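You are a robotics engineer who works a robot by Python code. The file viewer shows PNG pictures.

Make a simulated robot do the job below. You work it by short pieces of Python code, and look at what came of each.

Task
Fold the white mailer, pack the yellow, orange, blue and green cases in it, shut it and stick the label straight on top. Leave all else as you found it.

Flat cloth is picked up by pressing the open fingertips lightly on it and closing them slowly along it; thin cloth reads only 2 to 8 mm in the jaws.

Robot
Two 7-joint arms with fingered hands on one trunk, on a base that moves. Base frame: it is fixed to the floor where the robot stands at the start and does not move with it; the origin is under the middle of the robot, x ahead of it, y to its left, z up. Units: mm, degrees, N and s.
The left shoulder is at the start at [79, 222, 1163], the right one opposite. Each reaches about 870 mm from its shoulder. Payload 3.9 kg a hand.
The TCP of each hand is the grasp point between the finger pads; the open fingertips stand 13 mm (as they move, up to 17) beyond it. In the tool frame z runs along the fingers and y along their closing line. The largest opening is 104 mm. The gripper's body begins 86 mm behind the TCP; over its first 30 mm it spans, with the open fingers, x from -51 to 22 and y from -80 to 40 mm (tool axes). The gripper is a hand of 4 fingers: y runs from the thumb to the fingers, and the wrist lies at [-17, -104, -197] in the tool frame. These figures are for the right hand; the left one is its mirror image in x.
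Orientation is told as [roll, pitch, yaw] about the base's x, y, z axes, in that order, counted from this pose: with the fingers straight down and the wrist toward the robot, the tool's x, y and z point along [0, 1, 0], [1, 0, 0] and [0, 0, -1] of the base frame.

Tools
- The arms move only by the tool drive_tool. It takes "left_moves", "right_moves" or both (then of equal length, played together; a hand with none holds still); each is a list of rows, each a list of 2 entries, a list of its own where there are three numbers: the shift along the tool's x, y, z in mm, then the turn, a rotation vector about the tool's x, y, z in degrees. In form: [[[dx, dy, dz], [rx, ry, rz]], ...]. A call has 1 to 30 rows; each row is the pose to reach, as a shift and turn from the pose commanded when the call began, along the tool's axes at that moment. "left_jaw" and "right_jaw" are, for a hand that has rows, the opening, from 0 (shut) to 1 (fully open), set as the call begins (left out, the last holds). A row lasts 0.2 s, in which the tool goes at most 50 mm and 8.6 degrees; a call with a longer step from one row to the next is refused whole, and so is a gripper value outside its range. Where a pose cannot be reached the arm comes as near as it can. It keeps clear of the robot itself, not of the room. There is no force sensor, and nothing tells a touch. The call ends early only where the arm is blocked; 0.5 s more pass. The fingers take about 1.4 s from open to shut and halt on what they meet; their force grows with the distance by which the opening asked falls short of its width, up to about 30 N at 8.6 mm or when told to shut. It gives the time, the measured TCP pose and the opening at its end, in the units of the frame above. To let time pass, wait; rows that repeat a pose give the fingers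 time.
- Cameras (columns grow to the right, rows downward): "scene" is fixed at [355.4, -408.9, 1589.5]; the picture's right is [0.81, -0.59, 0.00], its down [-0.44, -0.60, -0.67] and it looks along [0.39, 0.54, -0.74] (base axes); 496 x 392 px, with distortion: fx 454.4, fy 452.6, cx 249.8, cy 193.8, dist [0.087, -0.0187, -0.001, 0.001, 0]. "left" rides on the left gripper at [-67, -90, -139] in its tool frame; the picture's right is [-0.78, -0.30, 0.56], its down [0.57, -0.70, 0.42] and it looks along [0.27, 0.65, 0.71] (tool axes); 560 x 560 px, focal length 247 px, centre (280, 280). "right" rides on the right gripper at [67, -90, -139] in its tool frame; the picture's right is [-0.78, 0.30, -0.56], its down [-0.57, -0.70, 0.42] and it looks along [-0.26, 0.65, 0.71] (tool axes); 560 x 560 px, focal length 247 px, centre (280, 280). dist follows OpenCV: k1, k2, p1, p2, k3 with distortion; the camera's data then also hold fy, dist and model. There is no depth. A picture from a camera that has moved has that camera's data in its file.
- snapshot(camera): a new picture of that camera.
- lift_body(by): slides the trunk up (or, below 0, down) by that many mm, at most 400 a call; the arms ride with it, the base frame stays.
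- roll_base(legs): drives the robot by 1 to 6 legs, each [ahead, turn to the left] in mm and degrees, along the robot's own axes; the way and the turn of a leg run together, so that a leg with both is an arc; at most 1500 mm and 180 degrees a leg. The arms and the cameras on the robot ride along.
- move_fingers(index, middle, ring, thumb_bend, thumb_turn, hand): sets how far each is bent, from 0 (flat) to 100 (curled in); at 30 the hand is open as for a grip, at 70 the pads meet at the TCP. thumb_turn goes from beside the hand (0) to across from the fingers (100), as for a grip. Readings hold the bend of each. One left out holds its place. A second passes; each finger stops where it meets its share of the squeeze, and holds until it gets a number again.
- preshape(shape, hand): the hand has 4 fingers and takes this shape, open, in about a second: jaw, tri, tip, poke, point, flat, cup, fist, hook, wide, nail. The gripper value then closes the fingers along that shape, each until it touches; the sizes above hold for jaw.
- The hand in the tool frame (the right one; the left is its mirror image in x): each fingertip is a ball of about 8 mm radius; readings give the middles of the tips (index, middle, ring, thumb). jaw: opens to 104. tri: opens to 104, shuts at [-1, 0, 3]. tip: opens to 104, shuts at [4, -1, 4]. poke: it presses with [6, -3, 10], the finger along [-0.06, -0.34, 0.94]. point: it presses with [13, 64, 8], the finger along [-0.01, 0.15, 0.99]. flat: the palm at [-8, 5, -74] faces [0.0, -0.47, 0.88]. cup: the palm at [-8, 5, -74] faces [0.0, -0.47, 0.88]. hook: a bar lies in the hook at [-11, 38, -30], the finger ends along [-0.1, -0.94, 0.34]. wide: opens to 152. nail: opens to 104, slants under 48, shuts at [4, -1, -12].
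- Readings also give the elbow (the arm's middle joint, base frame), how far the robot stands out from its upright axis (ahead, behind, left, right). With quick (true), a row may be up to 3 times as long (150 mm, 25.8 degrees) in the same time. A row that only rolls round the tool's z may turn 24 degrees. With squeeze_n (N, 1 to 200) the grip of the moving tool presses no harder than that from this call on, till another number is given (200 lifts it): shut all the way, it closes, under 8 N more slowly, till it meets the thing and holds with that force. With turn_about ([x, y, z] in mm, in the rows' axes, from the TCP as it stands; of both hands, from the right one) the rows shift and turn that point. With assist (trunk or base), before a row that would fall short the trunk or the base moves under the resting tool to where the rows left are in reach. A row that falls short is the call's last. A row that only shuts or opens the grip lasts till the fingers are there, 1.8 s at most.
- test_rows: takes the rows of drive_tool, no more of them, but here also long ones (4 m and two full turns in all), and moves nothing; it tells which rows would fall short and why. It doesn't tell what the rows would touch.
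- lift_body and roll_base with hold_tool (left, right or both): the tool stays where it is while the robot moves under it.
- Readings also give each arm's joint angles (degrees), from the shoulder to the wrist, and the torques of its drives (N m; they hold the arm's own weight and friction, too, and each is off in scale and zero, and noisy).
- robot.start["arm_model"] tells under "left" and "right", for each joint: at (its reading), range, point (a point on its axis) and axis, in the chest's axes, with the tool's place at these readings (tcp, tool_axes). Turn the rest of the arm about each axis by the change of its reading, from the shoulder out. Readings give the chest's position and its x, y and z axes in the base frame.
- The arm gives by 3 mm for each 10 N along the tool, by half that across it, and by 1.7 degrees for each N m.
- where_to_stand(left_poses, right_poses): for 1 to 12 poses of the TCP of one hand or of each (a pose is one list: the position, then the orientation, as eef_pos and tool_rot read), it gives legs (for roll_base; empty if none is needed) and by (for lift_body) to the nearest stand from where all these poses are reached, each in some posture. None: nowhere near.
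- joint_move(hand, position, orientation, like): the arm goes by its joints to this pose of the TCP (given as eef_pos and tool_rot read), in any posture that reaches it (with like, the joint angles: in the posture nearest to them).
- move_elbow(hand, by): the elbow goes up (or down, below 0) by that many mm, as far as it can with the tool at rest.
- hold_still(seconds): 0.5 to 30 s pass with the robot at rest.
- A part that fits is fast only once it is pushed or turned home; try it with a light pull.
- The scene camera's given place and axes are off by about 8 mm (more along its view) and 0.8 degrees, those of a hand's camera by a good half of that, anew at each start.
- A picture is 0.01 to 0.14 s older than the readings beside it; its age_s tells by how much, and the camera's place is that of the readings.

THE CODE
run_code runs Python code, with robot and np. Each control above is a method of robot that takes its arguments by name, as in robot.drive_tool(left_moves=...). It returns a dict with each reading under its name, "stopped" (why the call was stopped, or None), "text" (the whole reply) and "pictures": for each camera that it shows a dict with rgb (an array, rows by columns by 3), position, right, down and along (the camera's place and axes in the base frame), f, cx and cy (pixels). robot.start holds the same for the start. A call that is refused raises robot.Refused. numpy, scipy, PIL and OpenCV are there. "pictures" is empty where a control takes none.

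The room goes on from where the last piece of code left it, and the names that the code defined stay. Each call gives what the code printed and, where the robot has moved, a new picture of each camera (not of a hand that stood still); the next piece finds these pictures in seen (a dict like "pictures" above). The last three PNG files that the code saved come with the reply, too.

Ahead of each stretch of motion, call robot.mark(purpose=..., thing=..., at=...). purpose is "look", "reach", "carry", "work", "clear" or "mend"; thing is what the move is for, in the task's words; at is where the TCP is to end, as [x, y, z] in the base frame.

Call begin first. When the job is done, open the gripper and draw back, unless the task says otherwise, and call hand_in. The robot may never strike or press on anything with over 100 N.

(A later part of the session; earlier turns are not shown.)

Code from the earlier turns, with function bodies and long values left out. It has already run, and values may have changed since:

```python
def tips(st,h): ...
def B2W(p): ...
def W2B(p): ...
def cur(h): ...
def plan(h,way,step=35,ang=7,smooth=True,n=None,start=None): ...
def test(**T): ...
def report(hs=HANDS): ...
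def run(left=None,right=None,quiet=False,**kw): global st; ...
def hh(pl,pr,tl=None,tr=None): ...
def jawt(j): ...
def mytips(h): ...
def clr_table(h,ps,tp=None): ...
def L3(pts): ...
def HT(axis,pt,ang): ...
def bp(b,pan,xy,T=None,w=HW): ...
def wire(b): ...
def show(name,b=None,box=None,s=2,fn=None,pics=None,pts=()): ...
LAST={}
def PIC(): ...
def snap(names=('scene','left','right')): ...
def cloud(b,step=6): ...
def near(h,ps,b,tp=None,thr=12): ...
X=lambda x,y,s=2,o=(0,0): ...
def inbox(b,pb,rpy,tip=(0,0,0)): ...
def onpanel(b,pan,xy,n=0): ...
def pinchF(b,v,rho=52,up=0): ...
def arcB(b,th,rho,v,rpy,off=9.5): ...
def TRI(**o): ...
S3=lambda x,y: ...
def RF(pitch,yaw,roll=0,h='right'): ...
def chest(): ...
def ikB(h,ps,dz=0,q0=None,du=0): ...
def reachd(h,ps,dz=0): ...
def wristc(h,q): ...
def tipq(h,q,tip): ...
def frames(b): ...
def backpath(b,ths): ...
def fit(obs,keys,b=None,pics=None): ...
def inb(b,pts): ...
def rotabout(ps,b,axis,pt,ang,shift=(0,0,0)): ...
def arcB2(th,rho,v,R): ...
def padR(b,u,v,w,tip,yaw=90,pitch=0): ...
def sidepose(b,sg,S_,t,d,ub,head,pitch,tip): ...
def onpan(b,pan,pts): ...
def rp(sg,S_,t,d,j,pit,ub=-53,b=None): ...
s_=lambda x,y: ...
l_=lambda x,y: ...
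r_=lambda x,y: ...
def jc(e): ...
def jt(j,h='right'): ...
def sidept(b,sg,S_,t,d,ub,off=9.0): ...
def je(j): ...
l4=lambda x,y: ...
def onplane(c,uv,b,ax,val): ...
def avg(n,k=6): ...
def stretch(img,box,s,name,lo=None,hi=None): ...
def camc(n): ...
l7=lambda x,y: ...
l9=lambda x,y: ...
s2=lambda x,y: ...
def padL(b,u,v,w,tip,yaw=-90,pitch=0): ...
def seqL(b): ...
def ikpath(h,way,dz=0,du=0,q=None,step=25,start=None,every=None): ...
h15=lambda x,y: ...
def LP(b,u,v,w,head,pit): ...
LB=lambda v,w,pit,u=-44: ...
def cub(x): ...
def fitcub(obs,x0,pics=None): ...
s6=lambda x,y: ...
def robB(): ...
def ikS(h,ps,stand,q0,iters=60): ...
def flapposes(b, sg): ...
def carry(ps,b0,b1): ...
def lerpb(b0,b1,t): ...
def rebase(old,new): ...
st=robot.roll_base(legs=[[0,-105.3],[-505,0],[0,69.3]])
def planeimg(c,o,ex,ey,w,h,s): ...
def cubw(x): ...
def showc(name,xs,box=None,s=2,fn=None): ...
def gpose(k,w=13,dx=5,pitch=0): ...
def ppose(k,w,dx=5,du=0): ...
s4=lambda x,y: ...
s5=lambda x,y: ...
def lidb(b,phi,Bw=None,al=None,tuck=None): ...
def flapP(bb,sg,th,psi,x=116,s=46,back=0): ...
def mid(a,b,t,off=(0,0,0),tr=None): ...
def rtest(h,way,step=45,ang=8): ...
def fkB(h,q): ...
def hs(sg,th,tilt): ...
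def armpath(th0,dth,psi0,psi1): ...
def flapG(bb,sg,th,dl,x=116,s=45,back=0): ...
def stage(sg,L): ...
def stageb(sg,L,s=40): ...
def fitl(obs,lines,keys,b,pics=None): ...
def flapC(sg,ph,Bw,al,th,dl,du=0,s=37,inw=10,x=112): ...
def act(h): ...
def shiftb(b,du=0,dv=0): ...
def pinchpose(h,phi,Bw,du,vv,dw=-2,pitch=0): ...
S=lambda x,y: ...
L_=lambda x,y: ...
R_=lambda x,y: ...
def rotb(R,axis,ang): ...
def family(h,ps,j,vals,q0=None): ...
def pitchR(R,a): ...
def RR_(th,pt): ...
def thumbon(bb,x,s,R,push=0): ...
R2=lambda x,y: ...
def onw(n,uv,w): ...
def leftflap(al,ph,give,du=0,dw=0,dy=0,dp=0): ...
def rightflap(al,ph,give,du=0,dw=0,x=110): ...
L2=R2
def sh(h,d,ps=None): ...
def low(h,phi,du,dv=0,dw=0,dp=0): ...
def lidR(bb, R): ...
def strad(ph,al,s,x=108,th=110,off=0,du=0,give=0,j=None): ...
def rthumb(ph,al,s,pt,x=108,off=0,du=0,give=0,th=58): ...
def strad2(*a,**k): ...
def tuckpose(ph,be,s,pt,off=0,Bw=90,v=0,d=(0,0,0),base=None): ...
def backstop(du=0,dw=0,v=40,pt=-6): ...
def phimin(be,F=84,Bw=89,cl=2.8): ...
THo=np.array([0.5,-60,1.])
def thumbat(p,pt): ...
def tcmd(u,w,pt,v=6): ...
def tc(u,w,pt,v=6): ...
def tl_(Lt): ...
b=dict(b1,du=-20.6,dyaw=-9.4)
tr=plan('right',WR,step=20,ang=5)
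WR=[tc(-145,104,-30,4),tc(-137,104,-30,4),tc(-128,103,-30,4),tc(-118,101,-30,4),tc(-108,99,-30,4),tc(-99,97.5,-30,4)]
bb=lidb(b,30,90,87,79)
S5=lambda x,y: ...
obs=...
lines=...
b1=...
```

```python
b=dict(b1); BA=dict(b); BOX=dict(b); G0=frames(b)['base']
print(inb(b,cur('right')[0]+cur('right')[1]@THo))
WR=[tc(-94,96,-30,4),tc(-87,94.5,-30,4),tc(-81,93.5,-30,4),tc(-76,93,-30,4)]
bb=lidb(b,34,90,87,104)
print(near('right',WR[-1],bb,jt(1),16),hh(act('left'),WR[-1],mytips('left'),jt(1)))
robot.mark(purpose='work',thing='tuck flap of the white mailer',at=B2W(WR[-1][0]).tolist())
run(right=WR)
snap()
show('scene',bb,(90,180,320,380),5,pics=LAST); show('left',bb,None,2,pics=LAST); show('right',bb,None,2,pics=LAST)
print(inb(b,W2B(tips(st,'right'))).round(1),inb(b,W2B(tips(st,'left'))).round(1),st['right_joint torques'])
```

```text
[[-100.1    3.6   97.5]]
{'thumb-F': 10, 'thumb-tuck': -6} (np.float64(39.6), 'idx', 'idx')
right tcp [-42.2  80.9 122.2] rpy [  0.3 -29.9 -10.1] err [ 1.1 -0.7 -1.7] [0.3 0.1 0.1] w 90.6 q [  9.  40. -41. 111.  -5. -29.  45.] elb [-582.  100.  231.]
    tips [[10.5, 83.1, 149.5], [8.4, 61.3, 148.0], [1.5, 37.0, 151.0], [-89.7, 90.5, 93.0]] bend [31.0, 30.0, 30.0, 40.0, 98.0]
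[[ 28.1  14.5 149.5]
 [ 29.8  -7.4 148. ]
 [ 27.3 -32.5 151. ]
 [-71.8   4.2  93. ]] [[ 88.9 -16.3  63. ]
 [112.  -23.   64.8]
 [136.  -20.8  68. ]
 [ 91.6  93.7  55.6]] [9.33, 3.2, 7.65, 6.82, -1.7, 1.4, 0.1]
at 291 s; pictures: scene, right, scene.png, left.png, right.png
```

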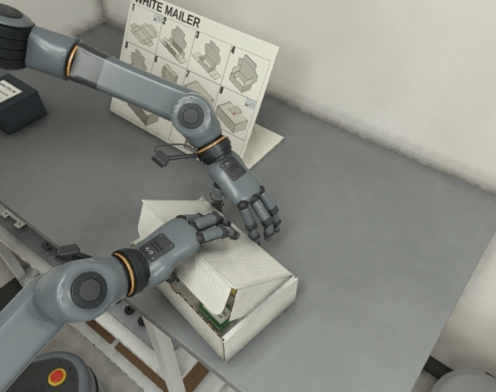

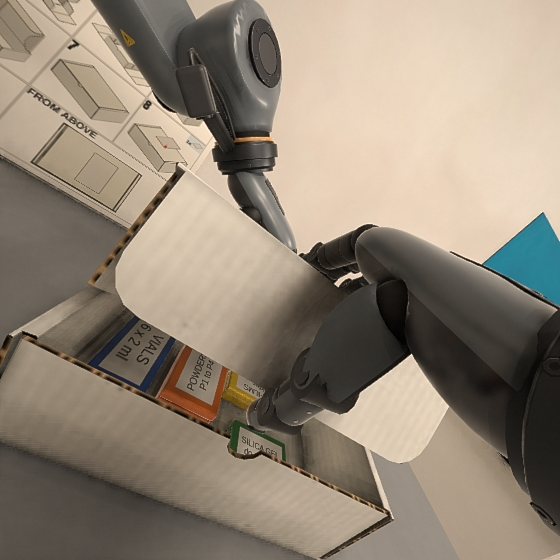

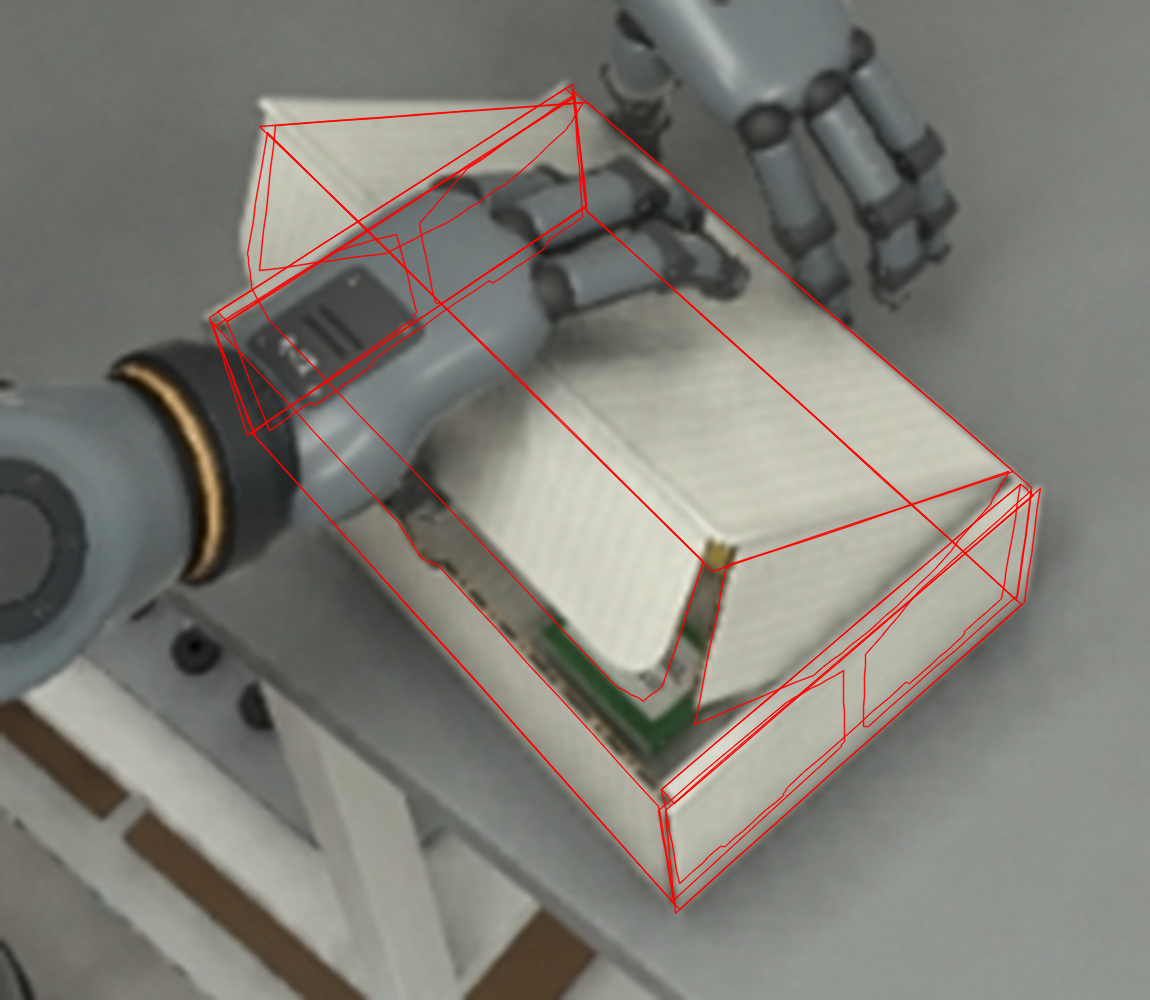

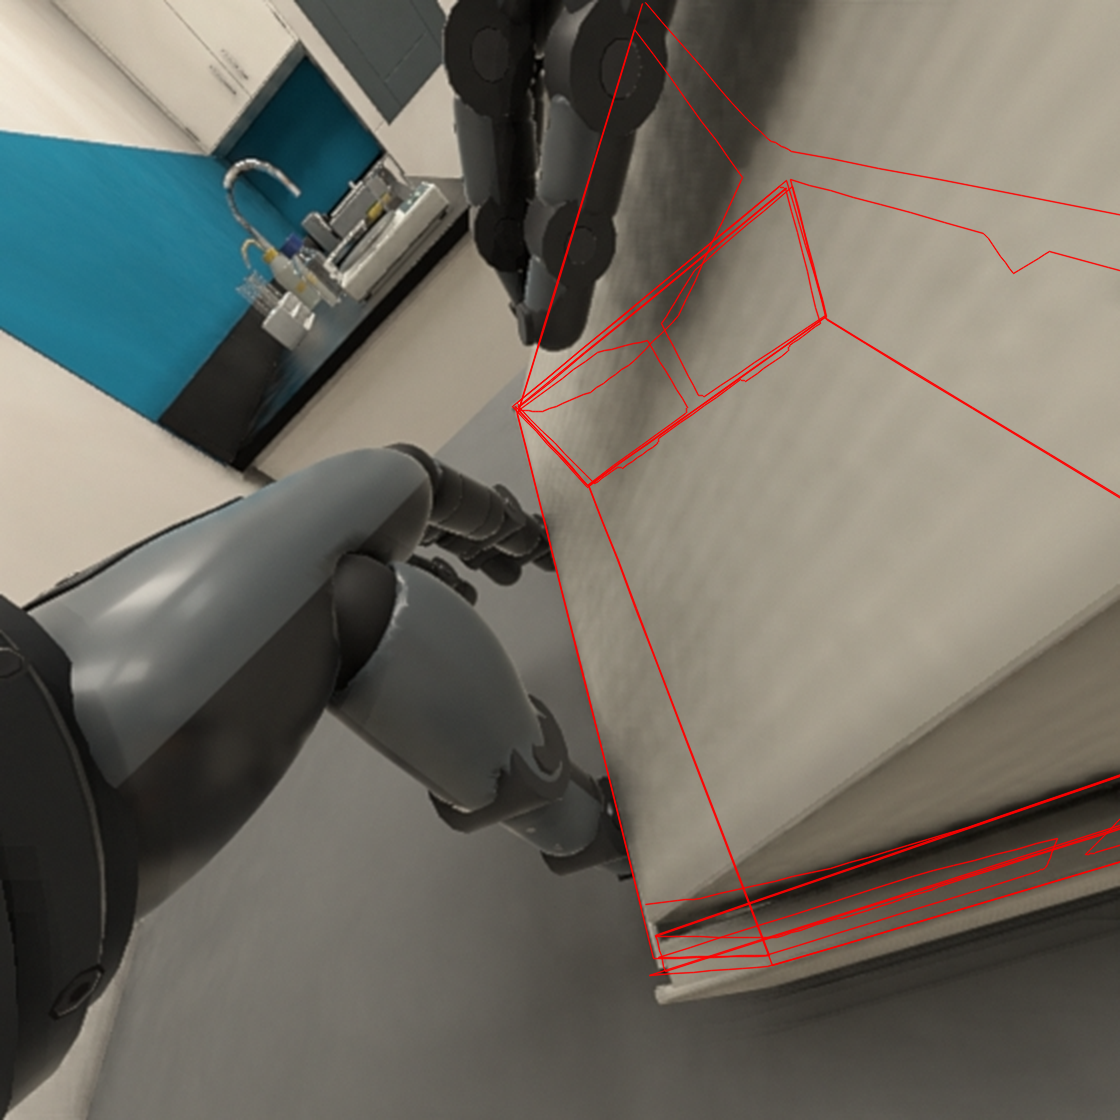

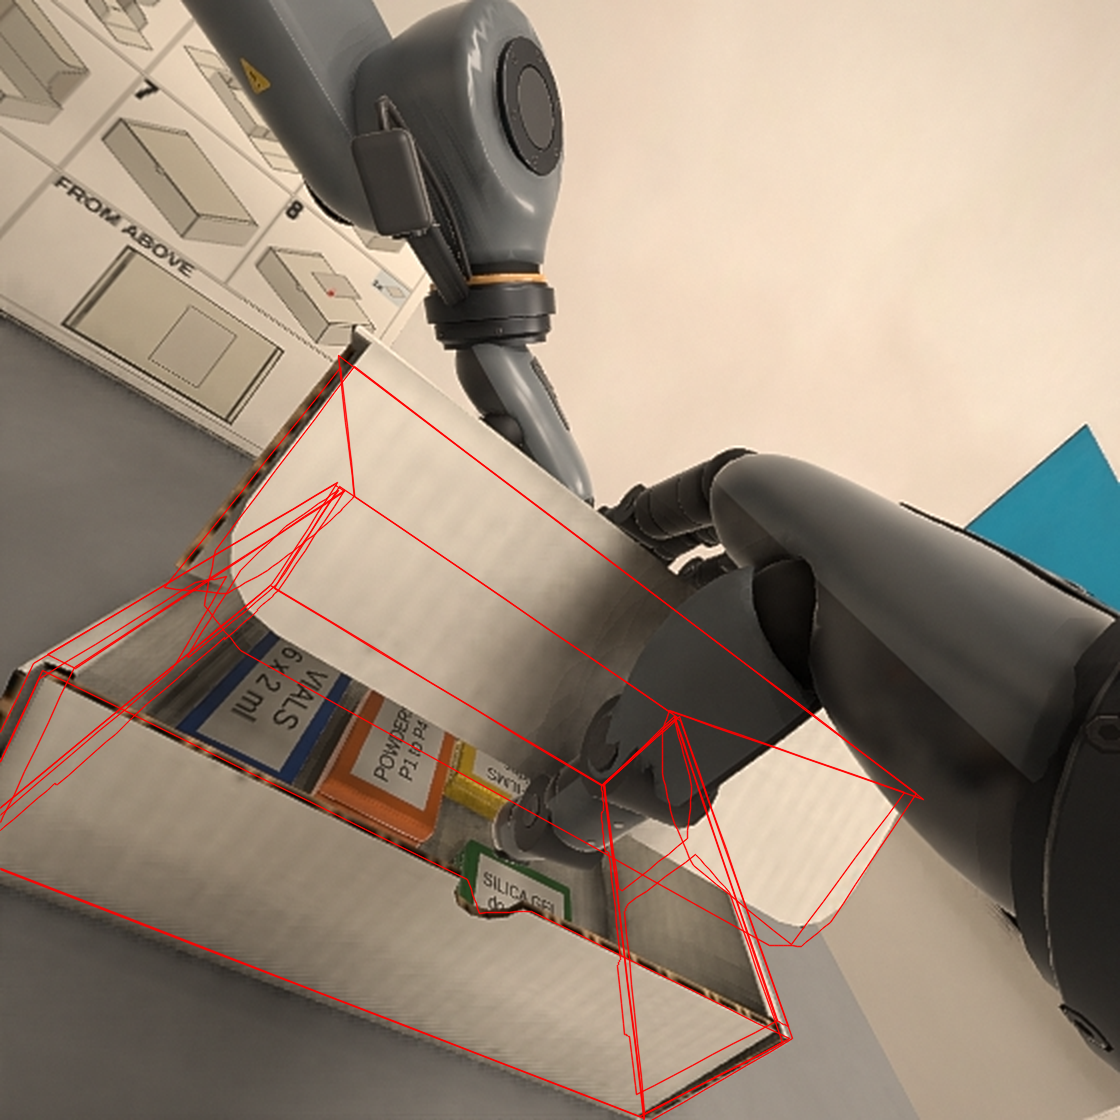

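```python
robot.mark(purpose='work',thing='lid and tuck flap of the white mailer',at=B2W(cur('right')[0]).tolist())
st=robot.move_fingers(index=71,middle=71,ring=71,hand='right'); print(st['stopped']); report()
snap(); bb=lidb(b,21,90,87,102)
show('scene',bb,(90,180,320,380),5,pics=LAST); show('left',bb,None,2,pics=LAST); show('right',bb,None,2,pics=LAST)
print(inb(b,W2B(tips(st,'right'))).round(1),inb(b,W2B(tips(st,'left'))).round(1),st['right_joint torques'])
```

```text
None
left tcp [78.7 92.8 61.8] rpy [  0.2  -5.9 -96.6] err [ 0.1 -0.  -0.2] [ 0.1 -0.2 -0.1] w 95.2 q [ 57.  28. -66.  46. -73.  37. 126.] elb [-11. 521. 340.]
    tips [[61.7, 43.2, 61.9], [82.6, 32.2, 63.8], [106.6, 30.0, 67.1], [85.9, 151.1, 54.4]] bend [35.0, 30.0, 30.0, 35.0, 98.0]
right tcp [-40.9  79.4 125.3] rpy [ -0.  -31.3  -9.7] err [ 2.3 -2.2  1.4] [-0.2 -1.3  0.4] w 73.8 q [  8.  40. -41. 111.  -6. -28.  45.] elb [-581.  101.  230.]
    tips [[-10.6, 83.8, 133.4], [-15.6, 64.3, 134.9], [-23.3, 44.0, 137.5], [-90.0, 88.1, 93.8]] bend [50.0, 53.0, 55.0, 40.0, 97.0]
[[  7.2  11.5 133.4]
 [  5.7  -8.6 134.9]
 [  1.7 -30.  137.5]
 [-71.7   1.8  93.8]] [[ 85.5 -15.8  61.9]
 [108.  -23.   63.8]
 [132.  -20.9  67.1]
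 [ 90.4  94.7  54.4]] [4.63, 4.66, 4.62, 4.34, -0.34, -0.89, 0.1]
at 293 s; pictures: scene, right, left, scene.png, left.png, right.png
```

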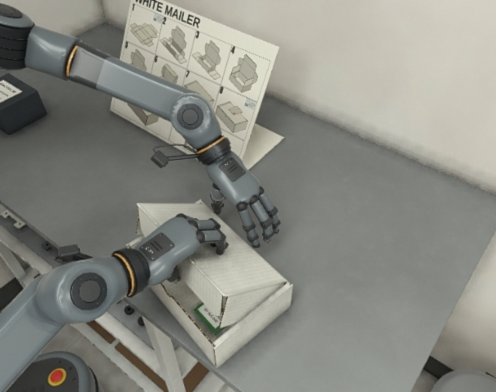

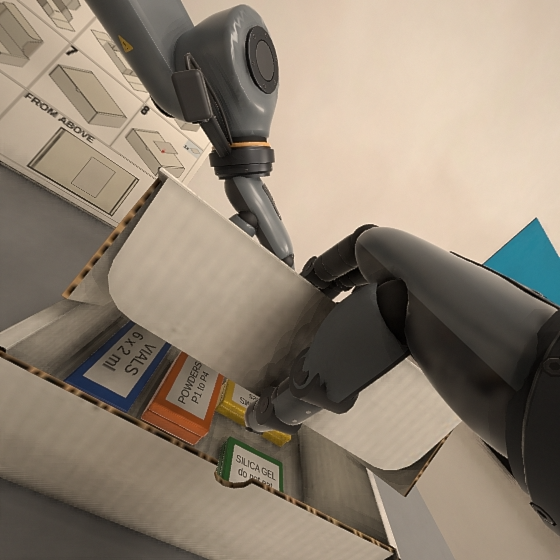

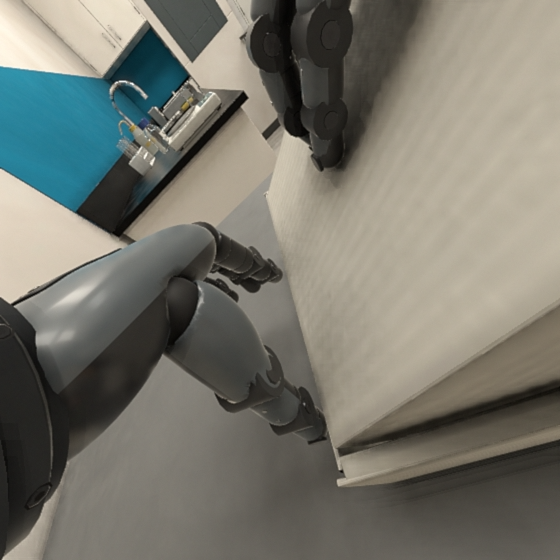

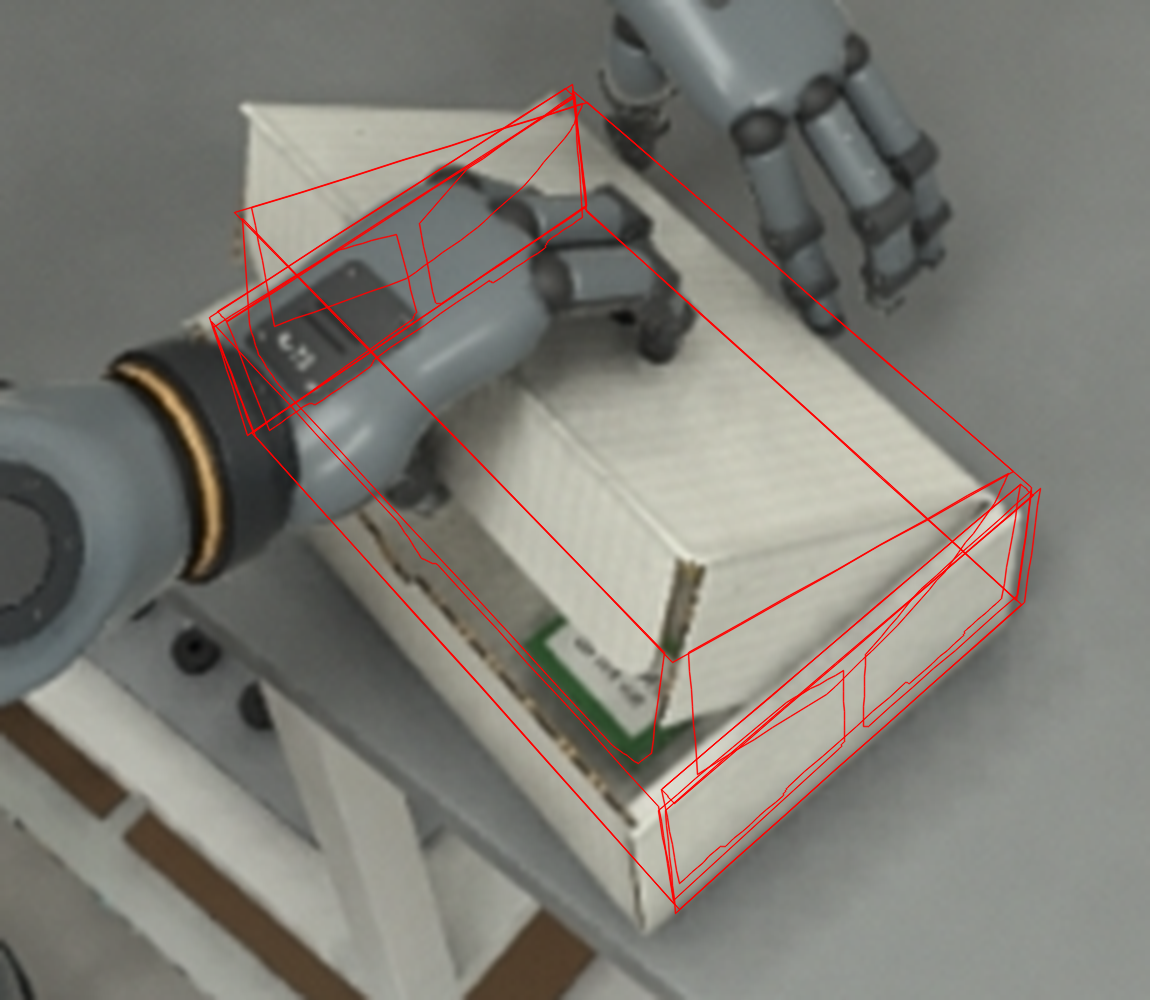

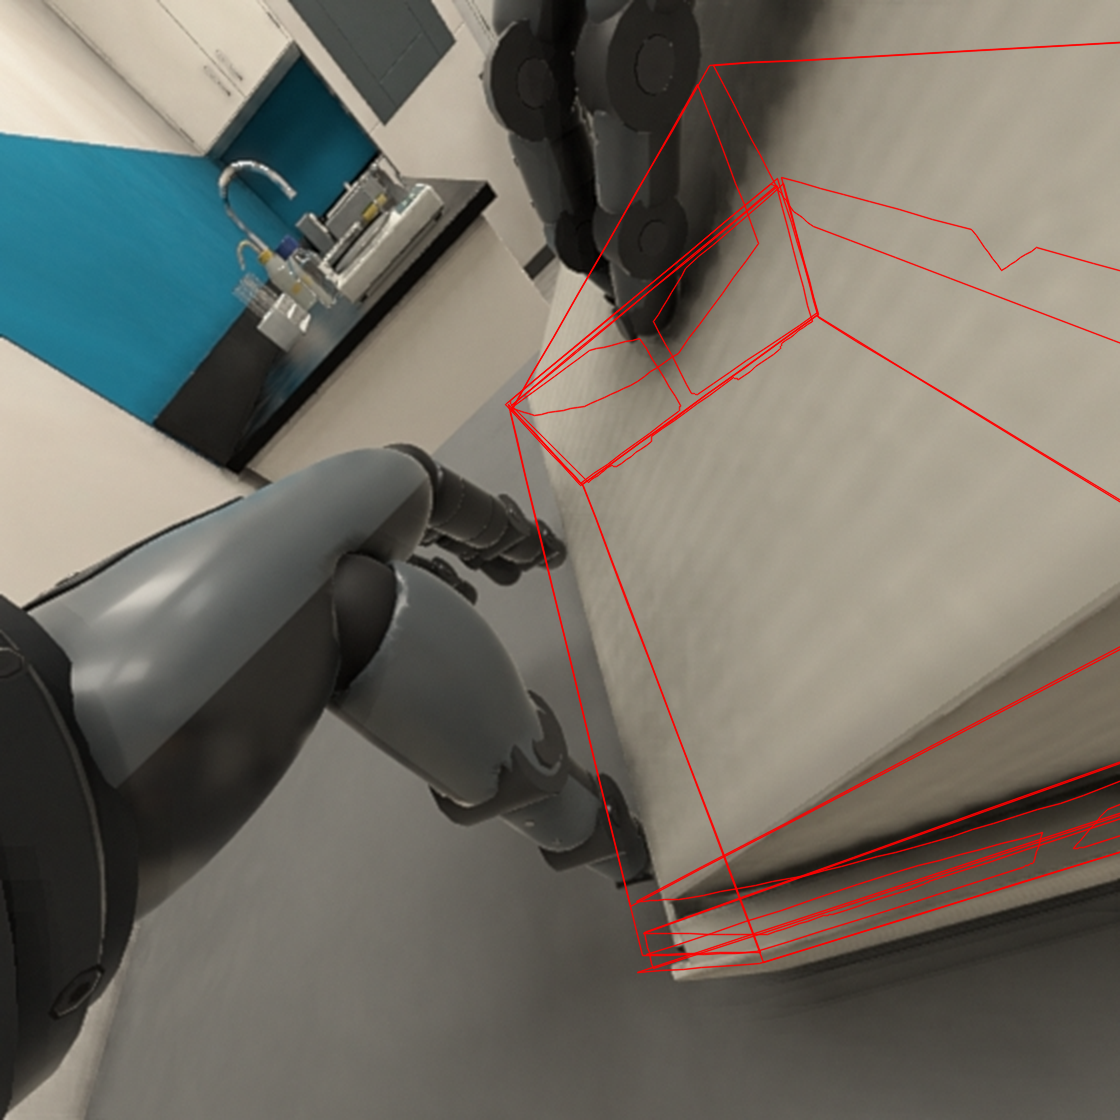

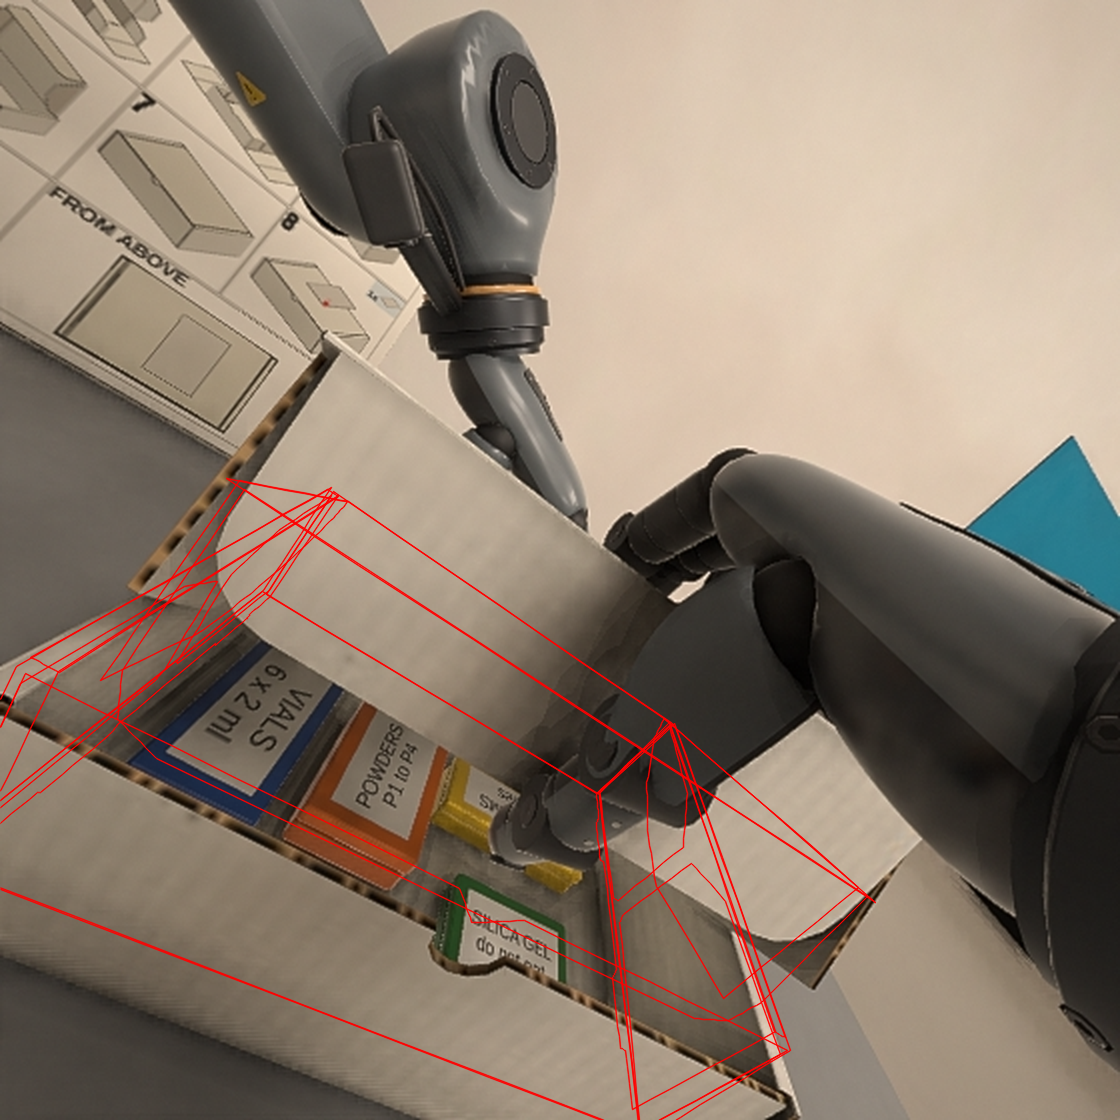

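```python
c=cur('right')
WR=[c,c,tc(-80,93,-30,4),tc(-87,94,-30,4),tc(-96,96,-30,4),tc(-107,102,-30,4),tc(-119,112,-29,4),tc(-130,124,-28,4),tc(-136,138,-27,4)]
robot.mark(purpose='mend',thing='tuck flap of the white mailer',at=B2W(WR[-1][0]).tolist())
run(right=WR,right_jaw=1)
snap(); bb=lidb(b,35,90,87,62)
show('scene',bb,(90,180,320,380),5,pics=LAST); show('left',bb,None,2,pics=LAST); show('right',bb,None,2,pics=LAST)
print(inb(b,W2B(tips(st,'right'))).round(1),inb(b,W2B(tips(st,'left'))).round(1),st['right_joint torques'])
```

```text
right tcp [-101.1   89.9  165.3] rpy [  0.2 -27.3 -10.2] err [-0.3 -1.9 -0.8] [ 0.1 -0.3 -0. ] w 99.0 q [  4.  52. -38. 127.  -0. -36.  47.] elb [-632.   78.  271.]
    tips [[-48.2, 92.5, 188.6], [-48.8, 69.6, 189.4], [-54.8, 45.9, 192.4], [-153.3, 99.5, 136.8]] bend [31.0, 30.0, 30.0, 12.0, 98.0]
[[ -31.3   13.5  188.6]
 [ -27.9   -9.2  189.4]
 [ -29.7  -33.6  192.4]
 [-136.1    1.9  136.8]] [[ 86.6 -26.3  65.1]
 [108.9 -23.9  62.6]
 [132.9 -21.8  65.9]
 [ 91.3  93.8  53.2]] [7.69, 5.74, 7.35, 6.38, -1.37, 1.14, 0.05]
at 295 s; pictures: scene, right, scene.png, left.png, right.png
```

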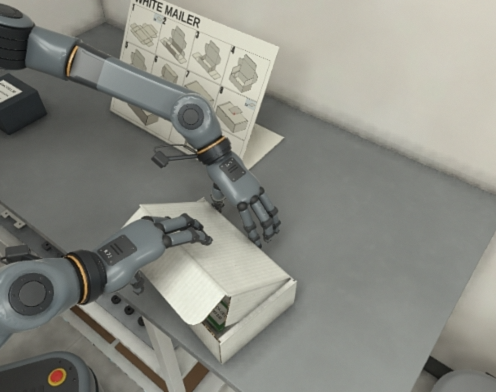

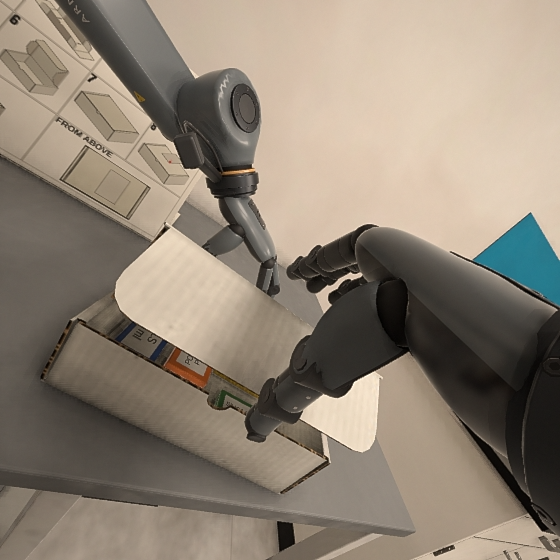

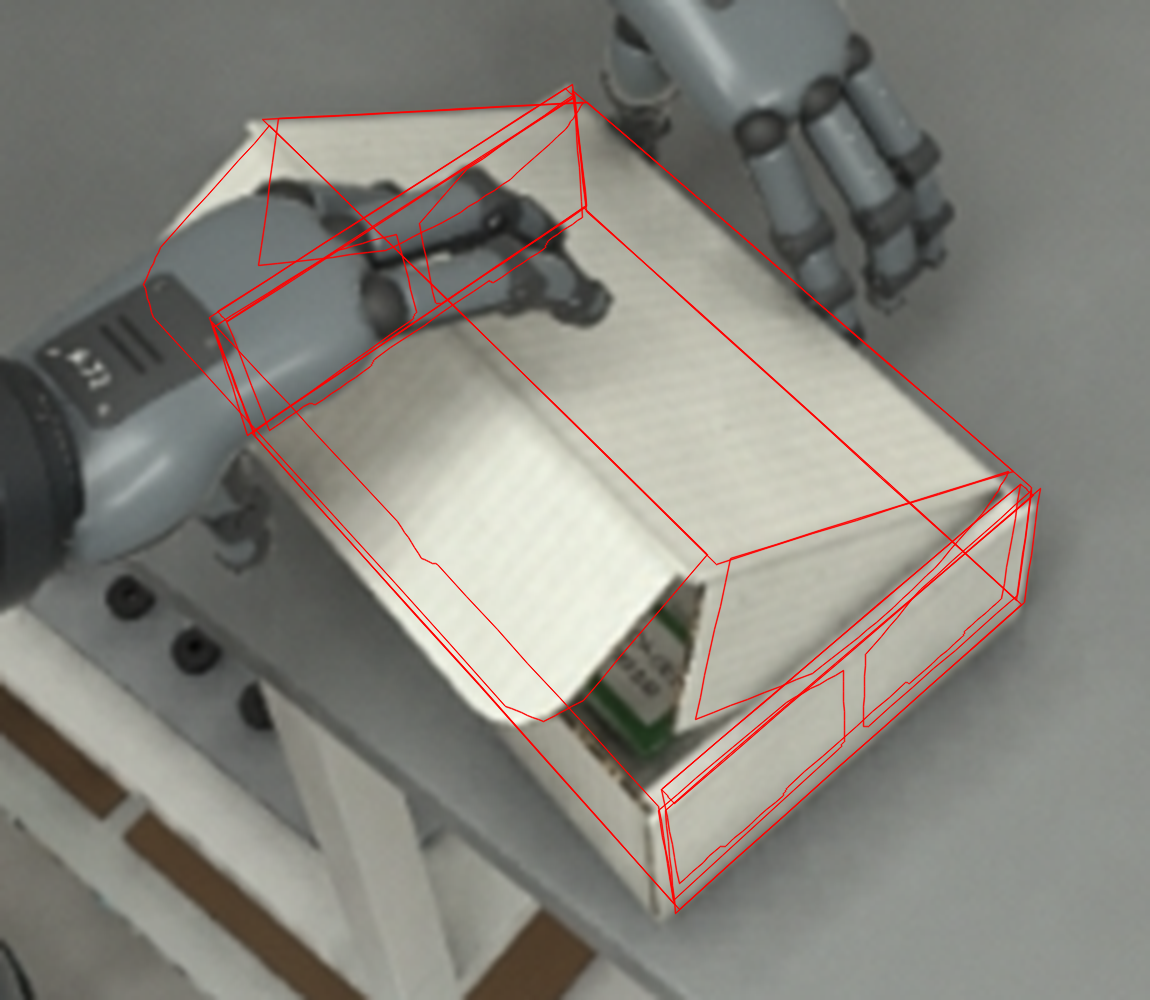

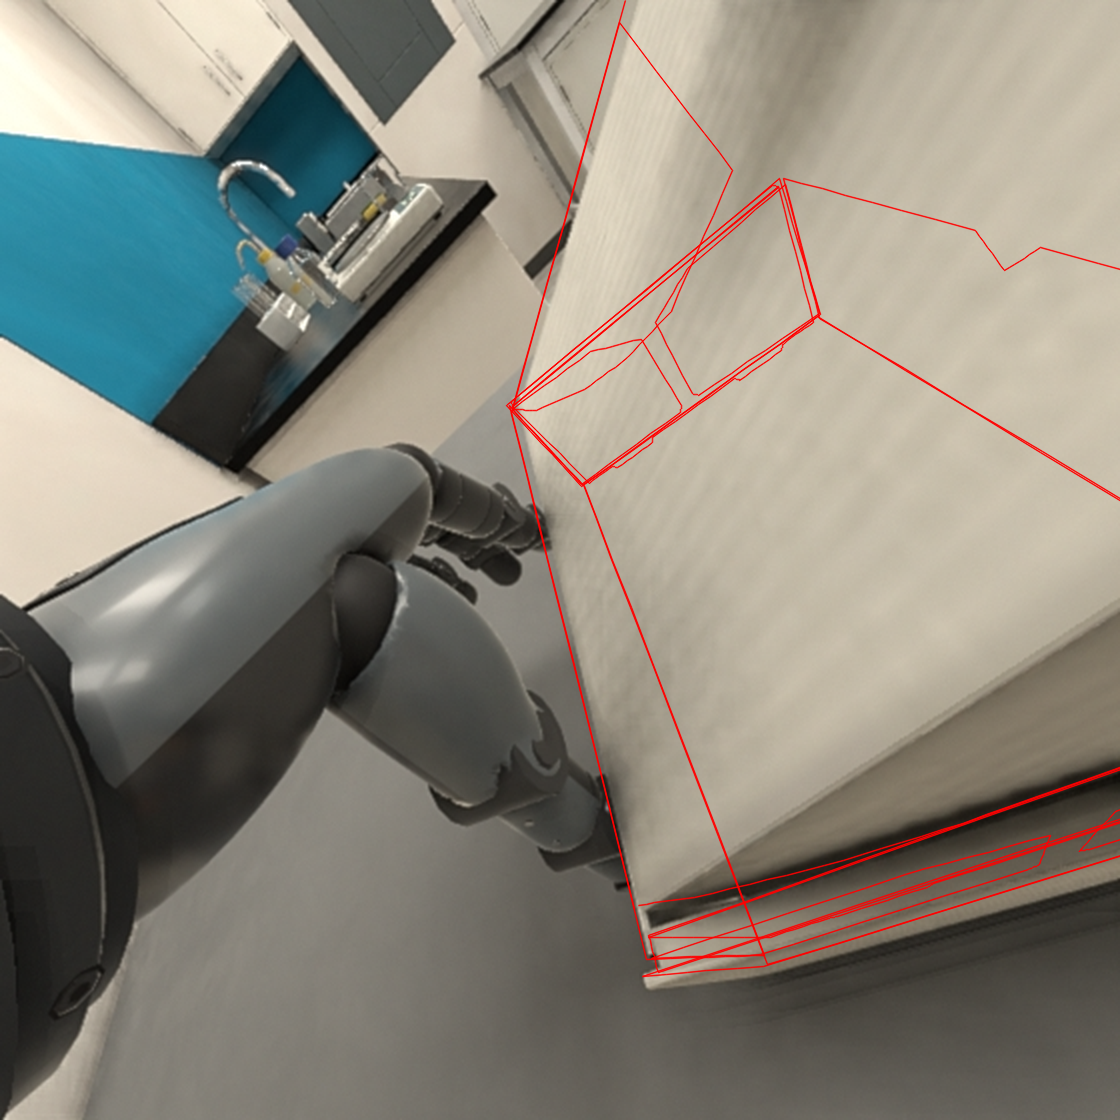

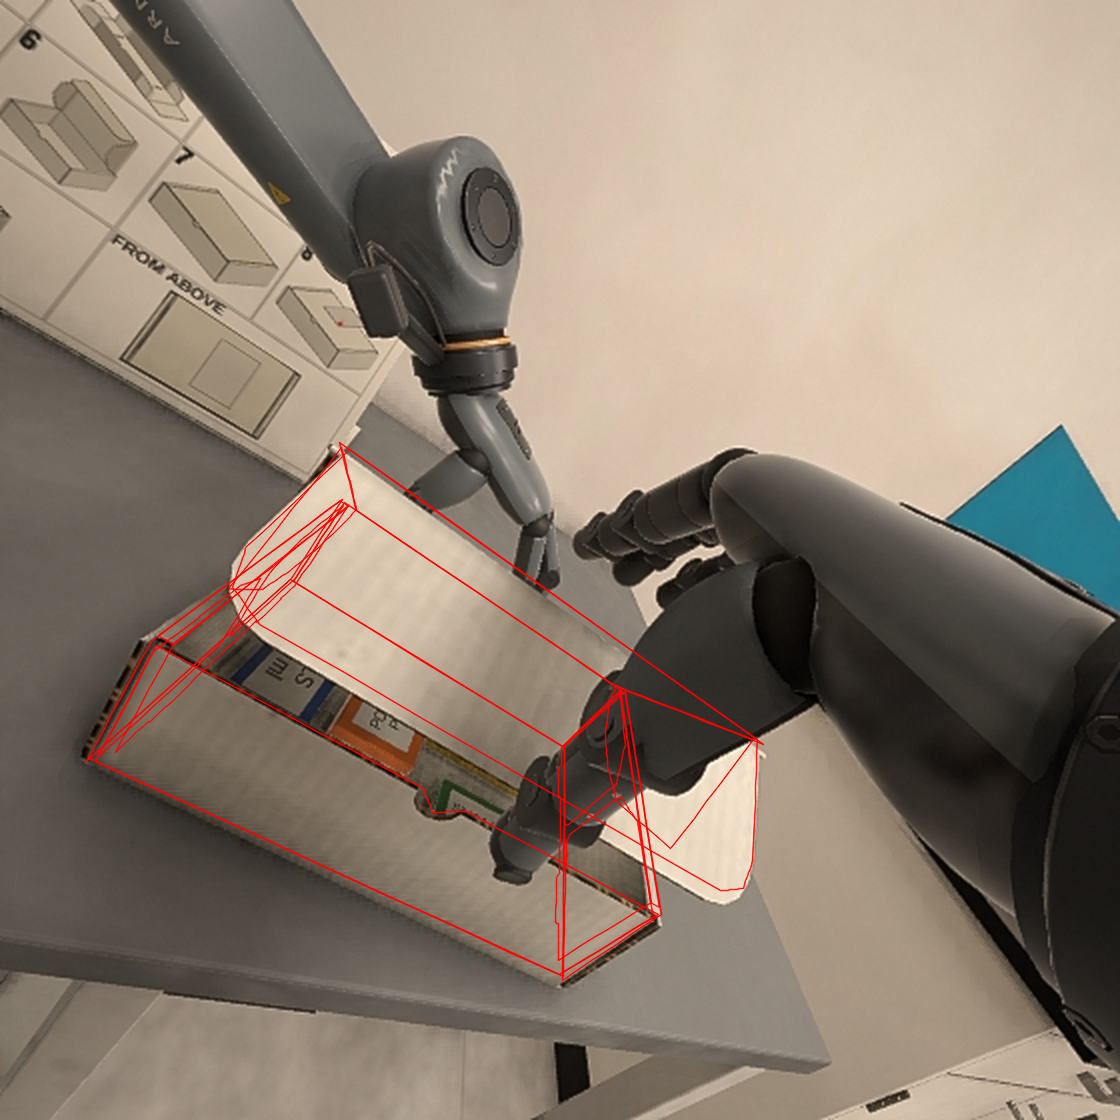

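```python
avg('scene',5); avg('right',3)
obs=[('scene','lid',(315,-114),S5(686,579)),('scene','lid',(315,114),S5(246,124)),('scene','SR',(82.5,-201),S5(1034,492)),('scene','SR',(-82.5,-125.2),S5(660,915)),('scene','SL',(82.5,201),S5(567,84)),('scene','dR',(286,-180),S5(675,732)),('scene','SR',(-82.5,-201),S5(650,812)),
('left','SL',(82.5,201),L2(645,983)),('left','lid',(156.5,-114),L2(517,402)),('right','SL',(-82.5,201),R2(141,638)),('right','lid',(315,114),R2(334,446)),('right','lid',(315,-114),R2(765,754)),('right','SL',(-82.5,125.2),R2(80,758)),('right','SR',(-82.5,-125.2),R2(562,987)),('right','SR',(-82.5,-201),R2(660,922))]
lines=[('right','tuck',(383,90),(383,-90),R2(330,680)),('right','tuck',(383,90),(383,-90),R2(660,873)),('scene','tuck',(383,90),(383,-90),S5(380,598)),('scene','tuck',(315,-110),(368,-110),S5(590,680)),('right','tuck',(315,110),(368,110),R2(270,520)),('right','tuck',(315,-110),(368,-110),R2(754,830))]
b1=fitl(obs,lines,['du','dv','dyaw','B','lid','tuck'],lidb(b,34,90,87,60))
print('tip',inb(b1,bp(b1,'tuck',(383,0))),'crease',inb(b1,bp(b1,'tuck',(315,0))),inb(b1,W2B(tips(st,'right'))).round(1),inb(b1,W2B(tips(st,'left'))).round(1),st['right_fingertips'][3])
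show('right',b1,(20,200,420,520),3,pics=LAST,pts=W2B(tips(st,'right'))); show('scene',b1,(90,180,320,380),5,pics=LAST,pts=W2B(tips(st,'right')))
```

```text
{'du': -21.7, 'dv': 75.0, 'dyaw': -10.7, 'B': 92.7, 'lid': 52.8, 'tuck': 63.8} phi 34.5 res [1.1 0.5 0.5 0.6 0.6 0.4 0.3 4.6 2.1 1.4 3.3 0.7 1.3 1.4 1.1 0.1 0.6 1.  0.1 1.9 0.7]
tip [[-112.3    0.   132.7]] crease [[-53.    0.  165.9]] [[ -29.3   12.3  188.6]
 [ -25.6  -10.4  189.4]
 [ -27.1  -34.8  192.4]
 [-133.9   -0.4  136.8]] [[ 89.1 -26.2  65.1]
 [111.3 -23.6  62.6]
 [135.3 -21.2  65.9]
 [ 92.5  94.   53.2]] [0.2, -60.3, 1.0]
at 298 s; pictures: right.png, scene.png
```

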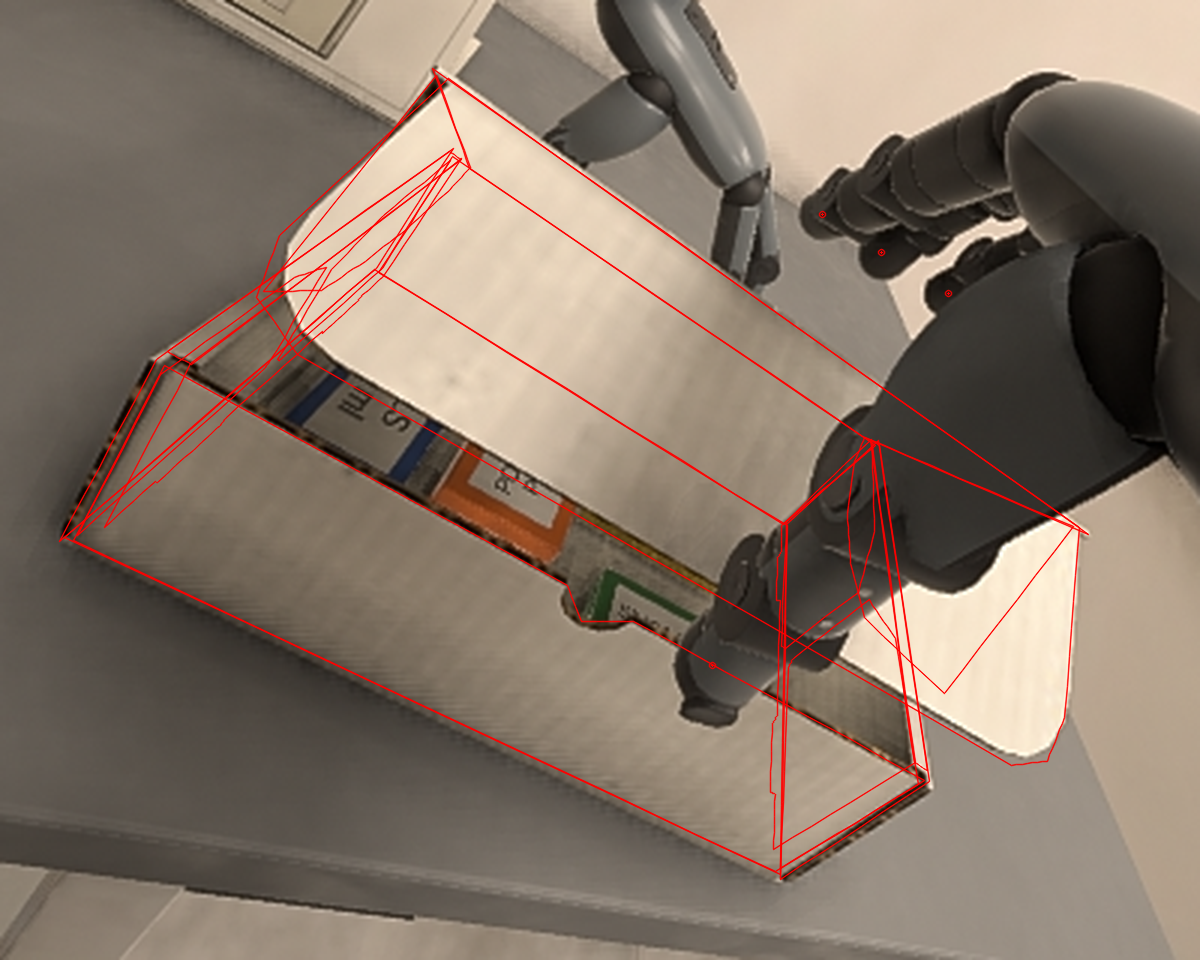

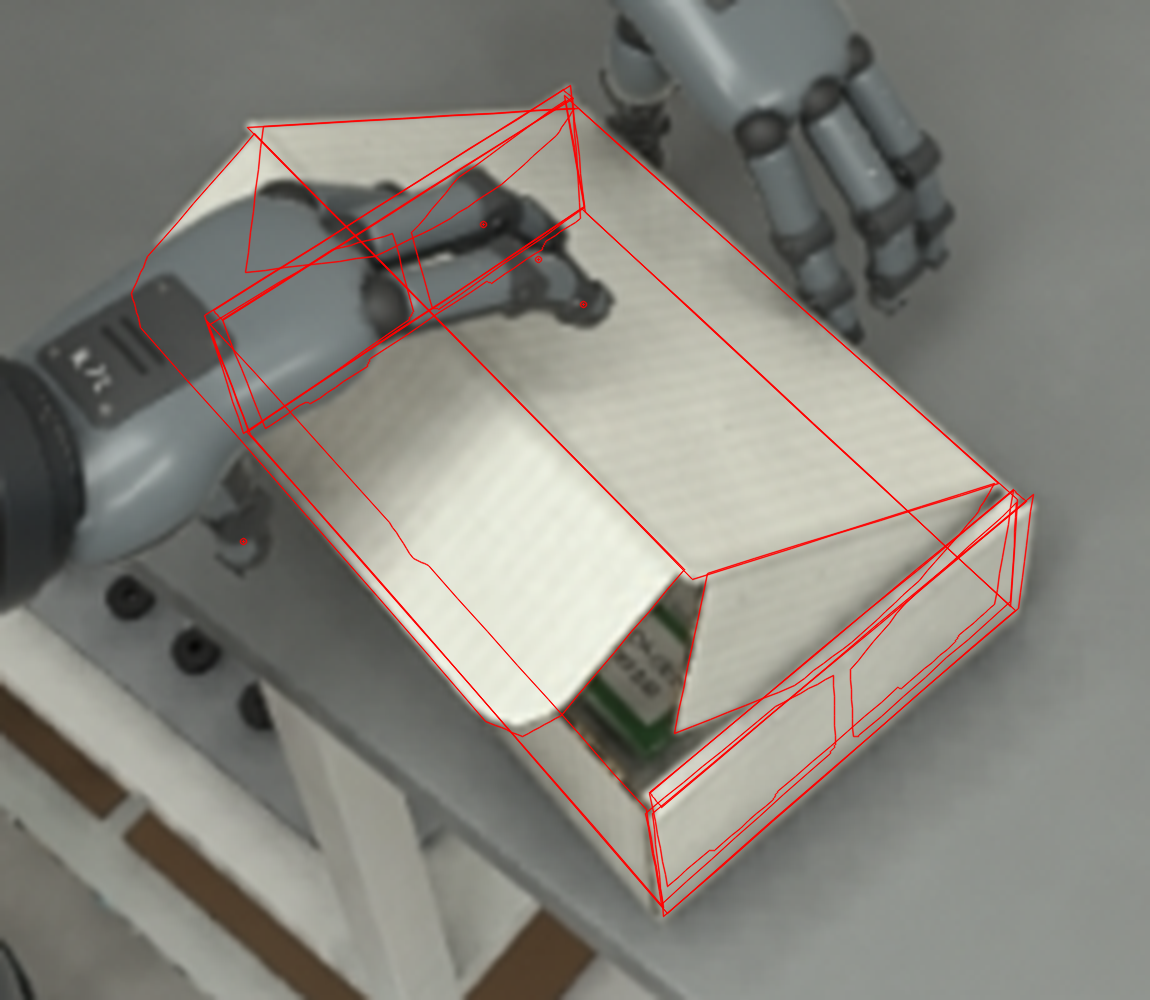

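```python
b=dict(b1,du=-21.0); BA=dict(b); BOX=dict(b); G0=frames(b)['base']
WR=[tc(-125,135,-28,1),tc(-118,132,-28,1),tc(-110,123,-28,1),tc(-99,111,-28,1),tc(-88,101,-28,1),tc(-80,95,-28,1),tc(-76,92.5,-28,1)]
robot.mark(purpose='work',thing='tuck flap of the white mailer',at=B2W(WR[-1][0]).tolist())
run(right=WR)
snap(); bb=lidb(b,30,90,87,104)
show('scene',bb,(90,180,320,380),5,pics=LAST); show('left',bb,None,2,pics=LAST); show('right',bb,None,2,pics=LAST)
print(inb(b,W2B(tips(st,'right'))).round(1),inb(b,W2B(tips(st,'left'))).round(1),st['right_joint torques'])
```

```text
right tcp [-45.3  79.7 121.7] rpy [  0.2 -27.8 -10.8] err [-1.3 -0.2  0.1] [ 0.2  0.2 -0. ] w 99.0 q [ 10.  42. -42. 112.  -3. -32.  45.] elb [-577.   93.  237.]
    tips [[7.4, 81.8, 145.4], [6.6, 58.9, 146.3], [0.2, 35.2, 149.2], [-100.1, 90.3, 94.0]] bend [31.0, 30.0, 30.0, 0.0, 97.0]
[[ 26.6  12.  145.4]
 [ 30.1 -10.7 146.3]
 [ 28.3 -35.1 149.2]
 [-80.6   0.3  94. ]] [[ 87.3 -24.8  63.8]
 [110.8 -24.   62.7]
 [134.8 -21.7  66. ]
 [ 90.4  88.7  53.8]] [8.66, 3.45, 7.26, 7.09, -1.52, 1.25, 0.13]
at 300 s; pictures: scene, right, left, scene.png, left.png, right.png
```

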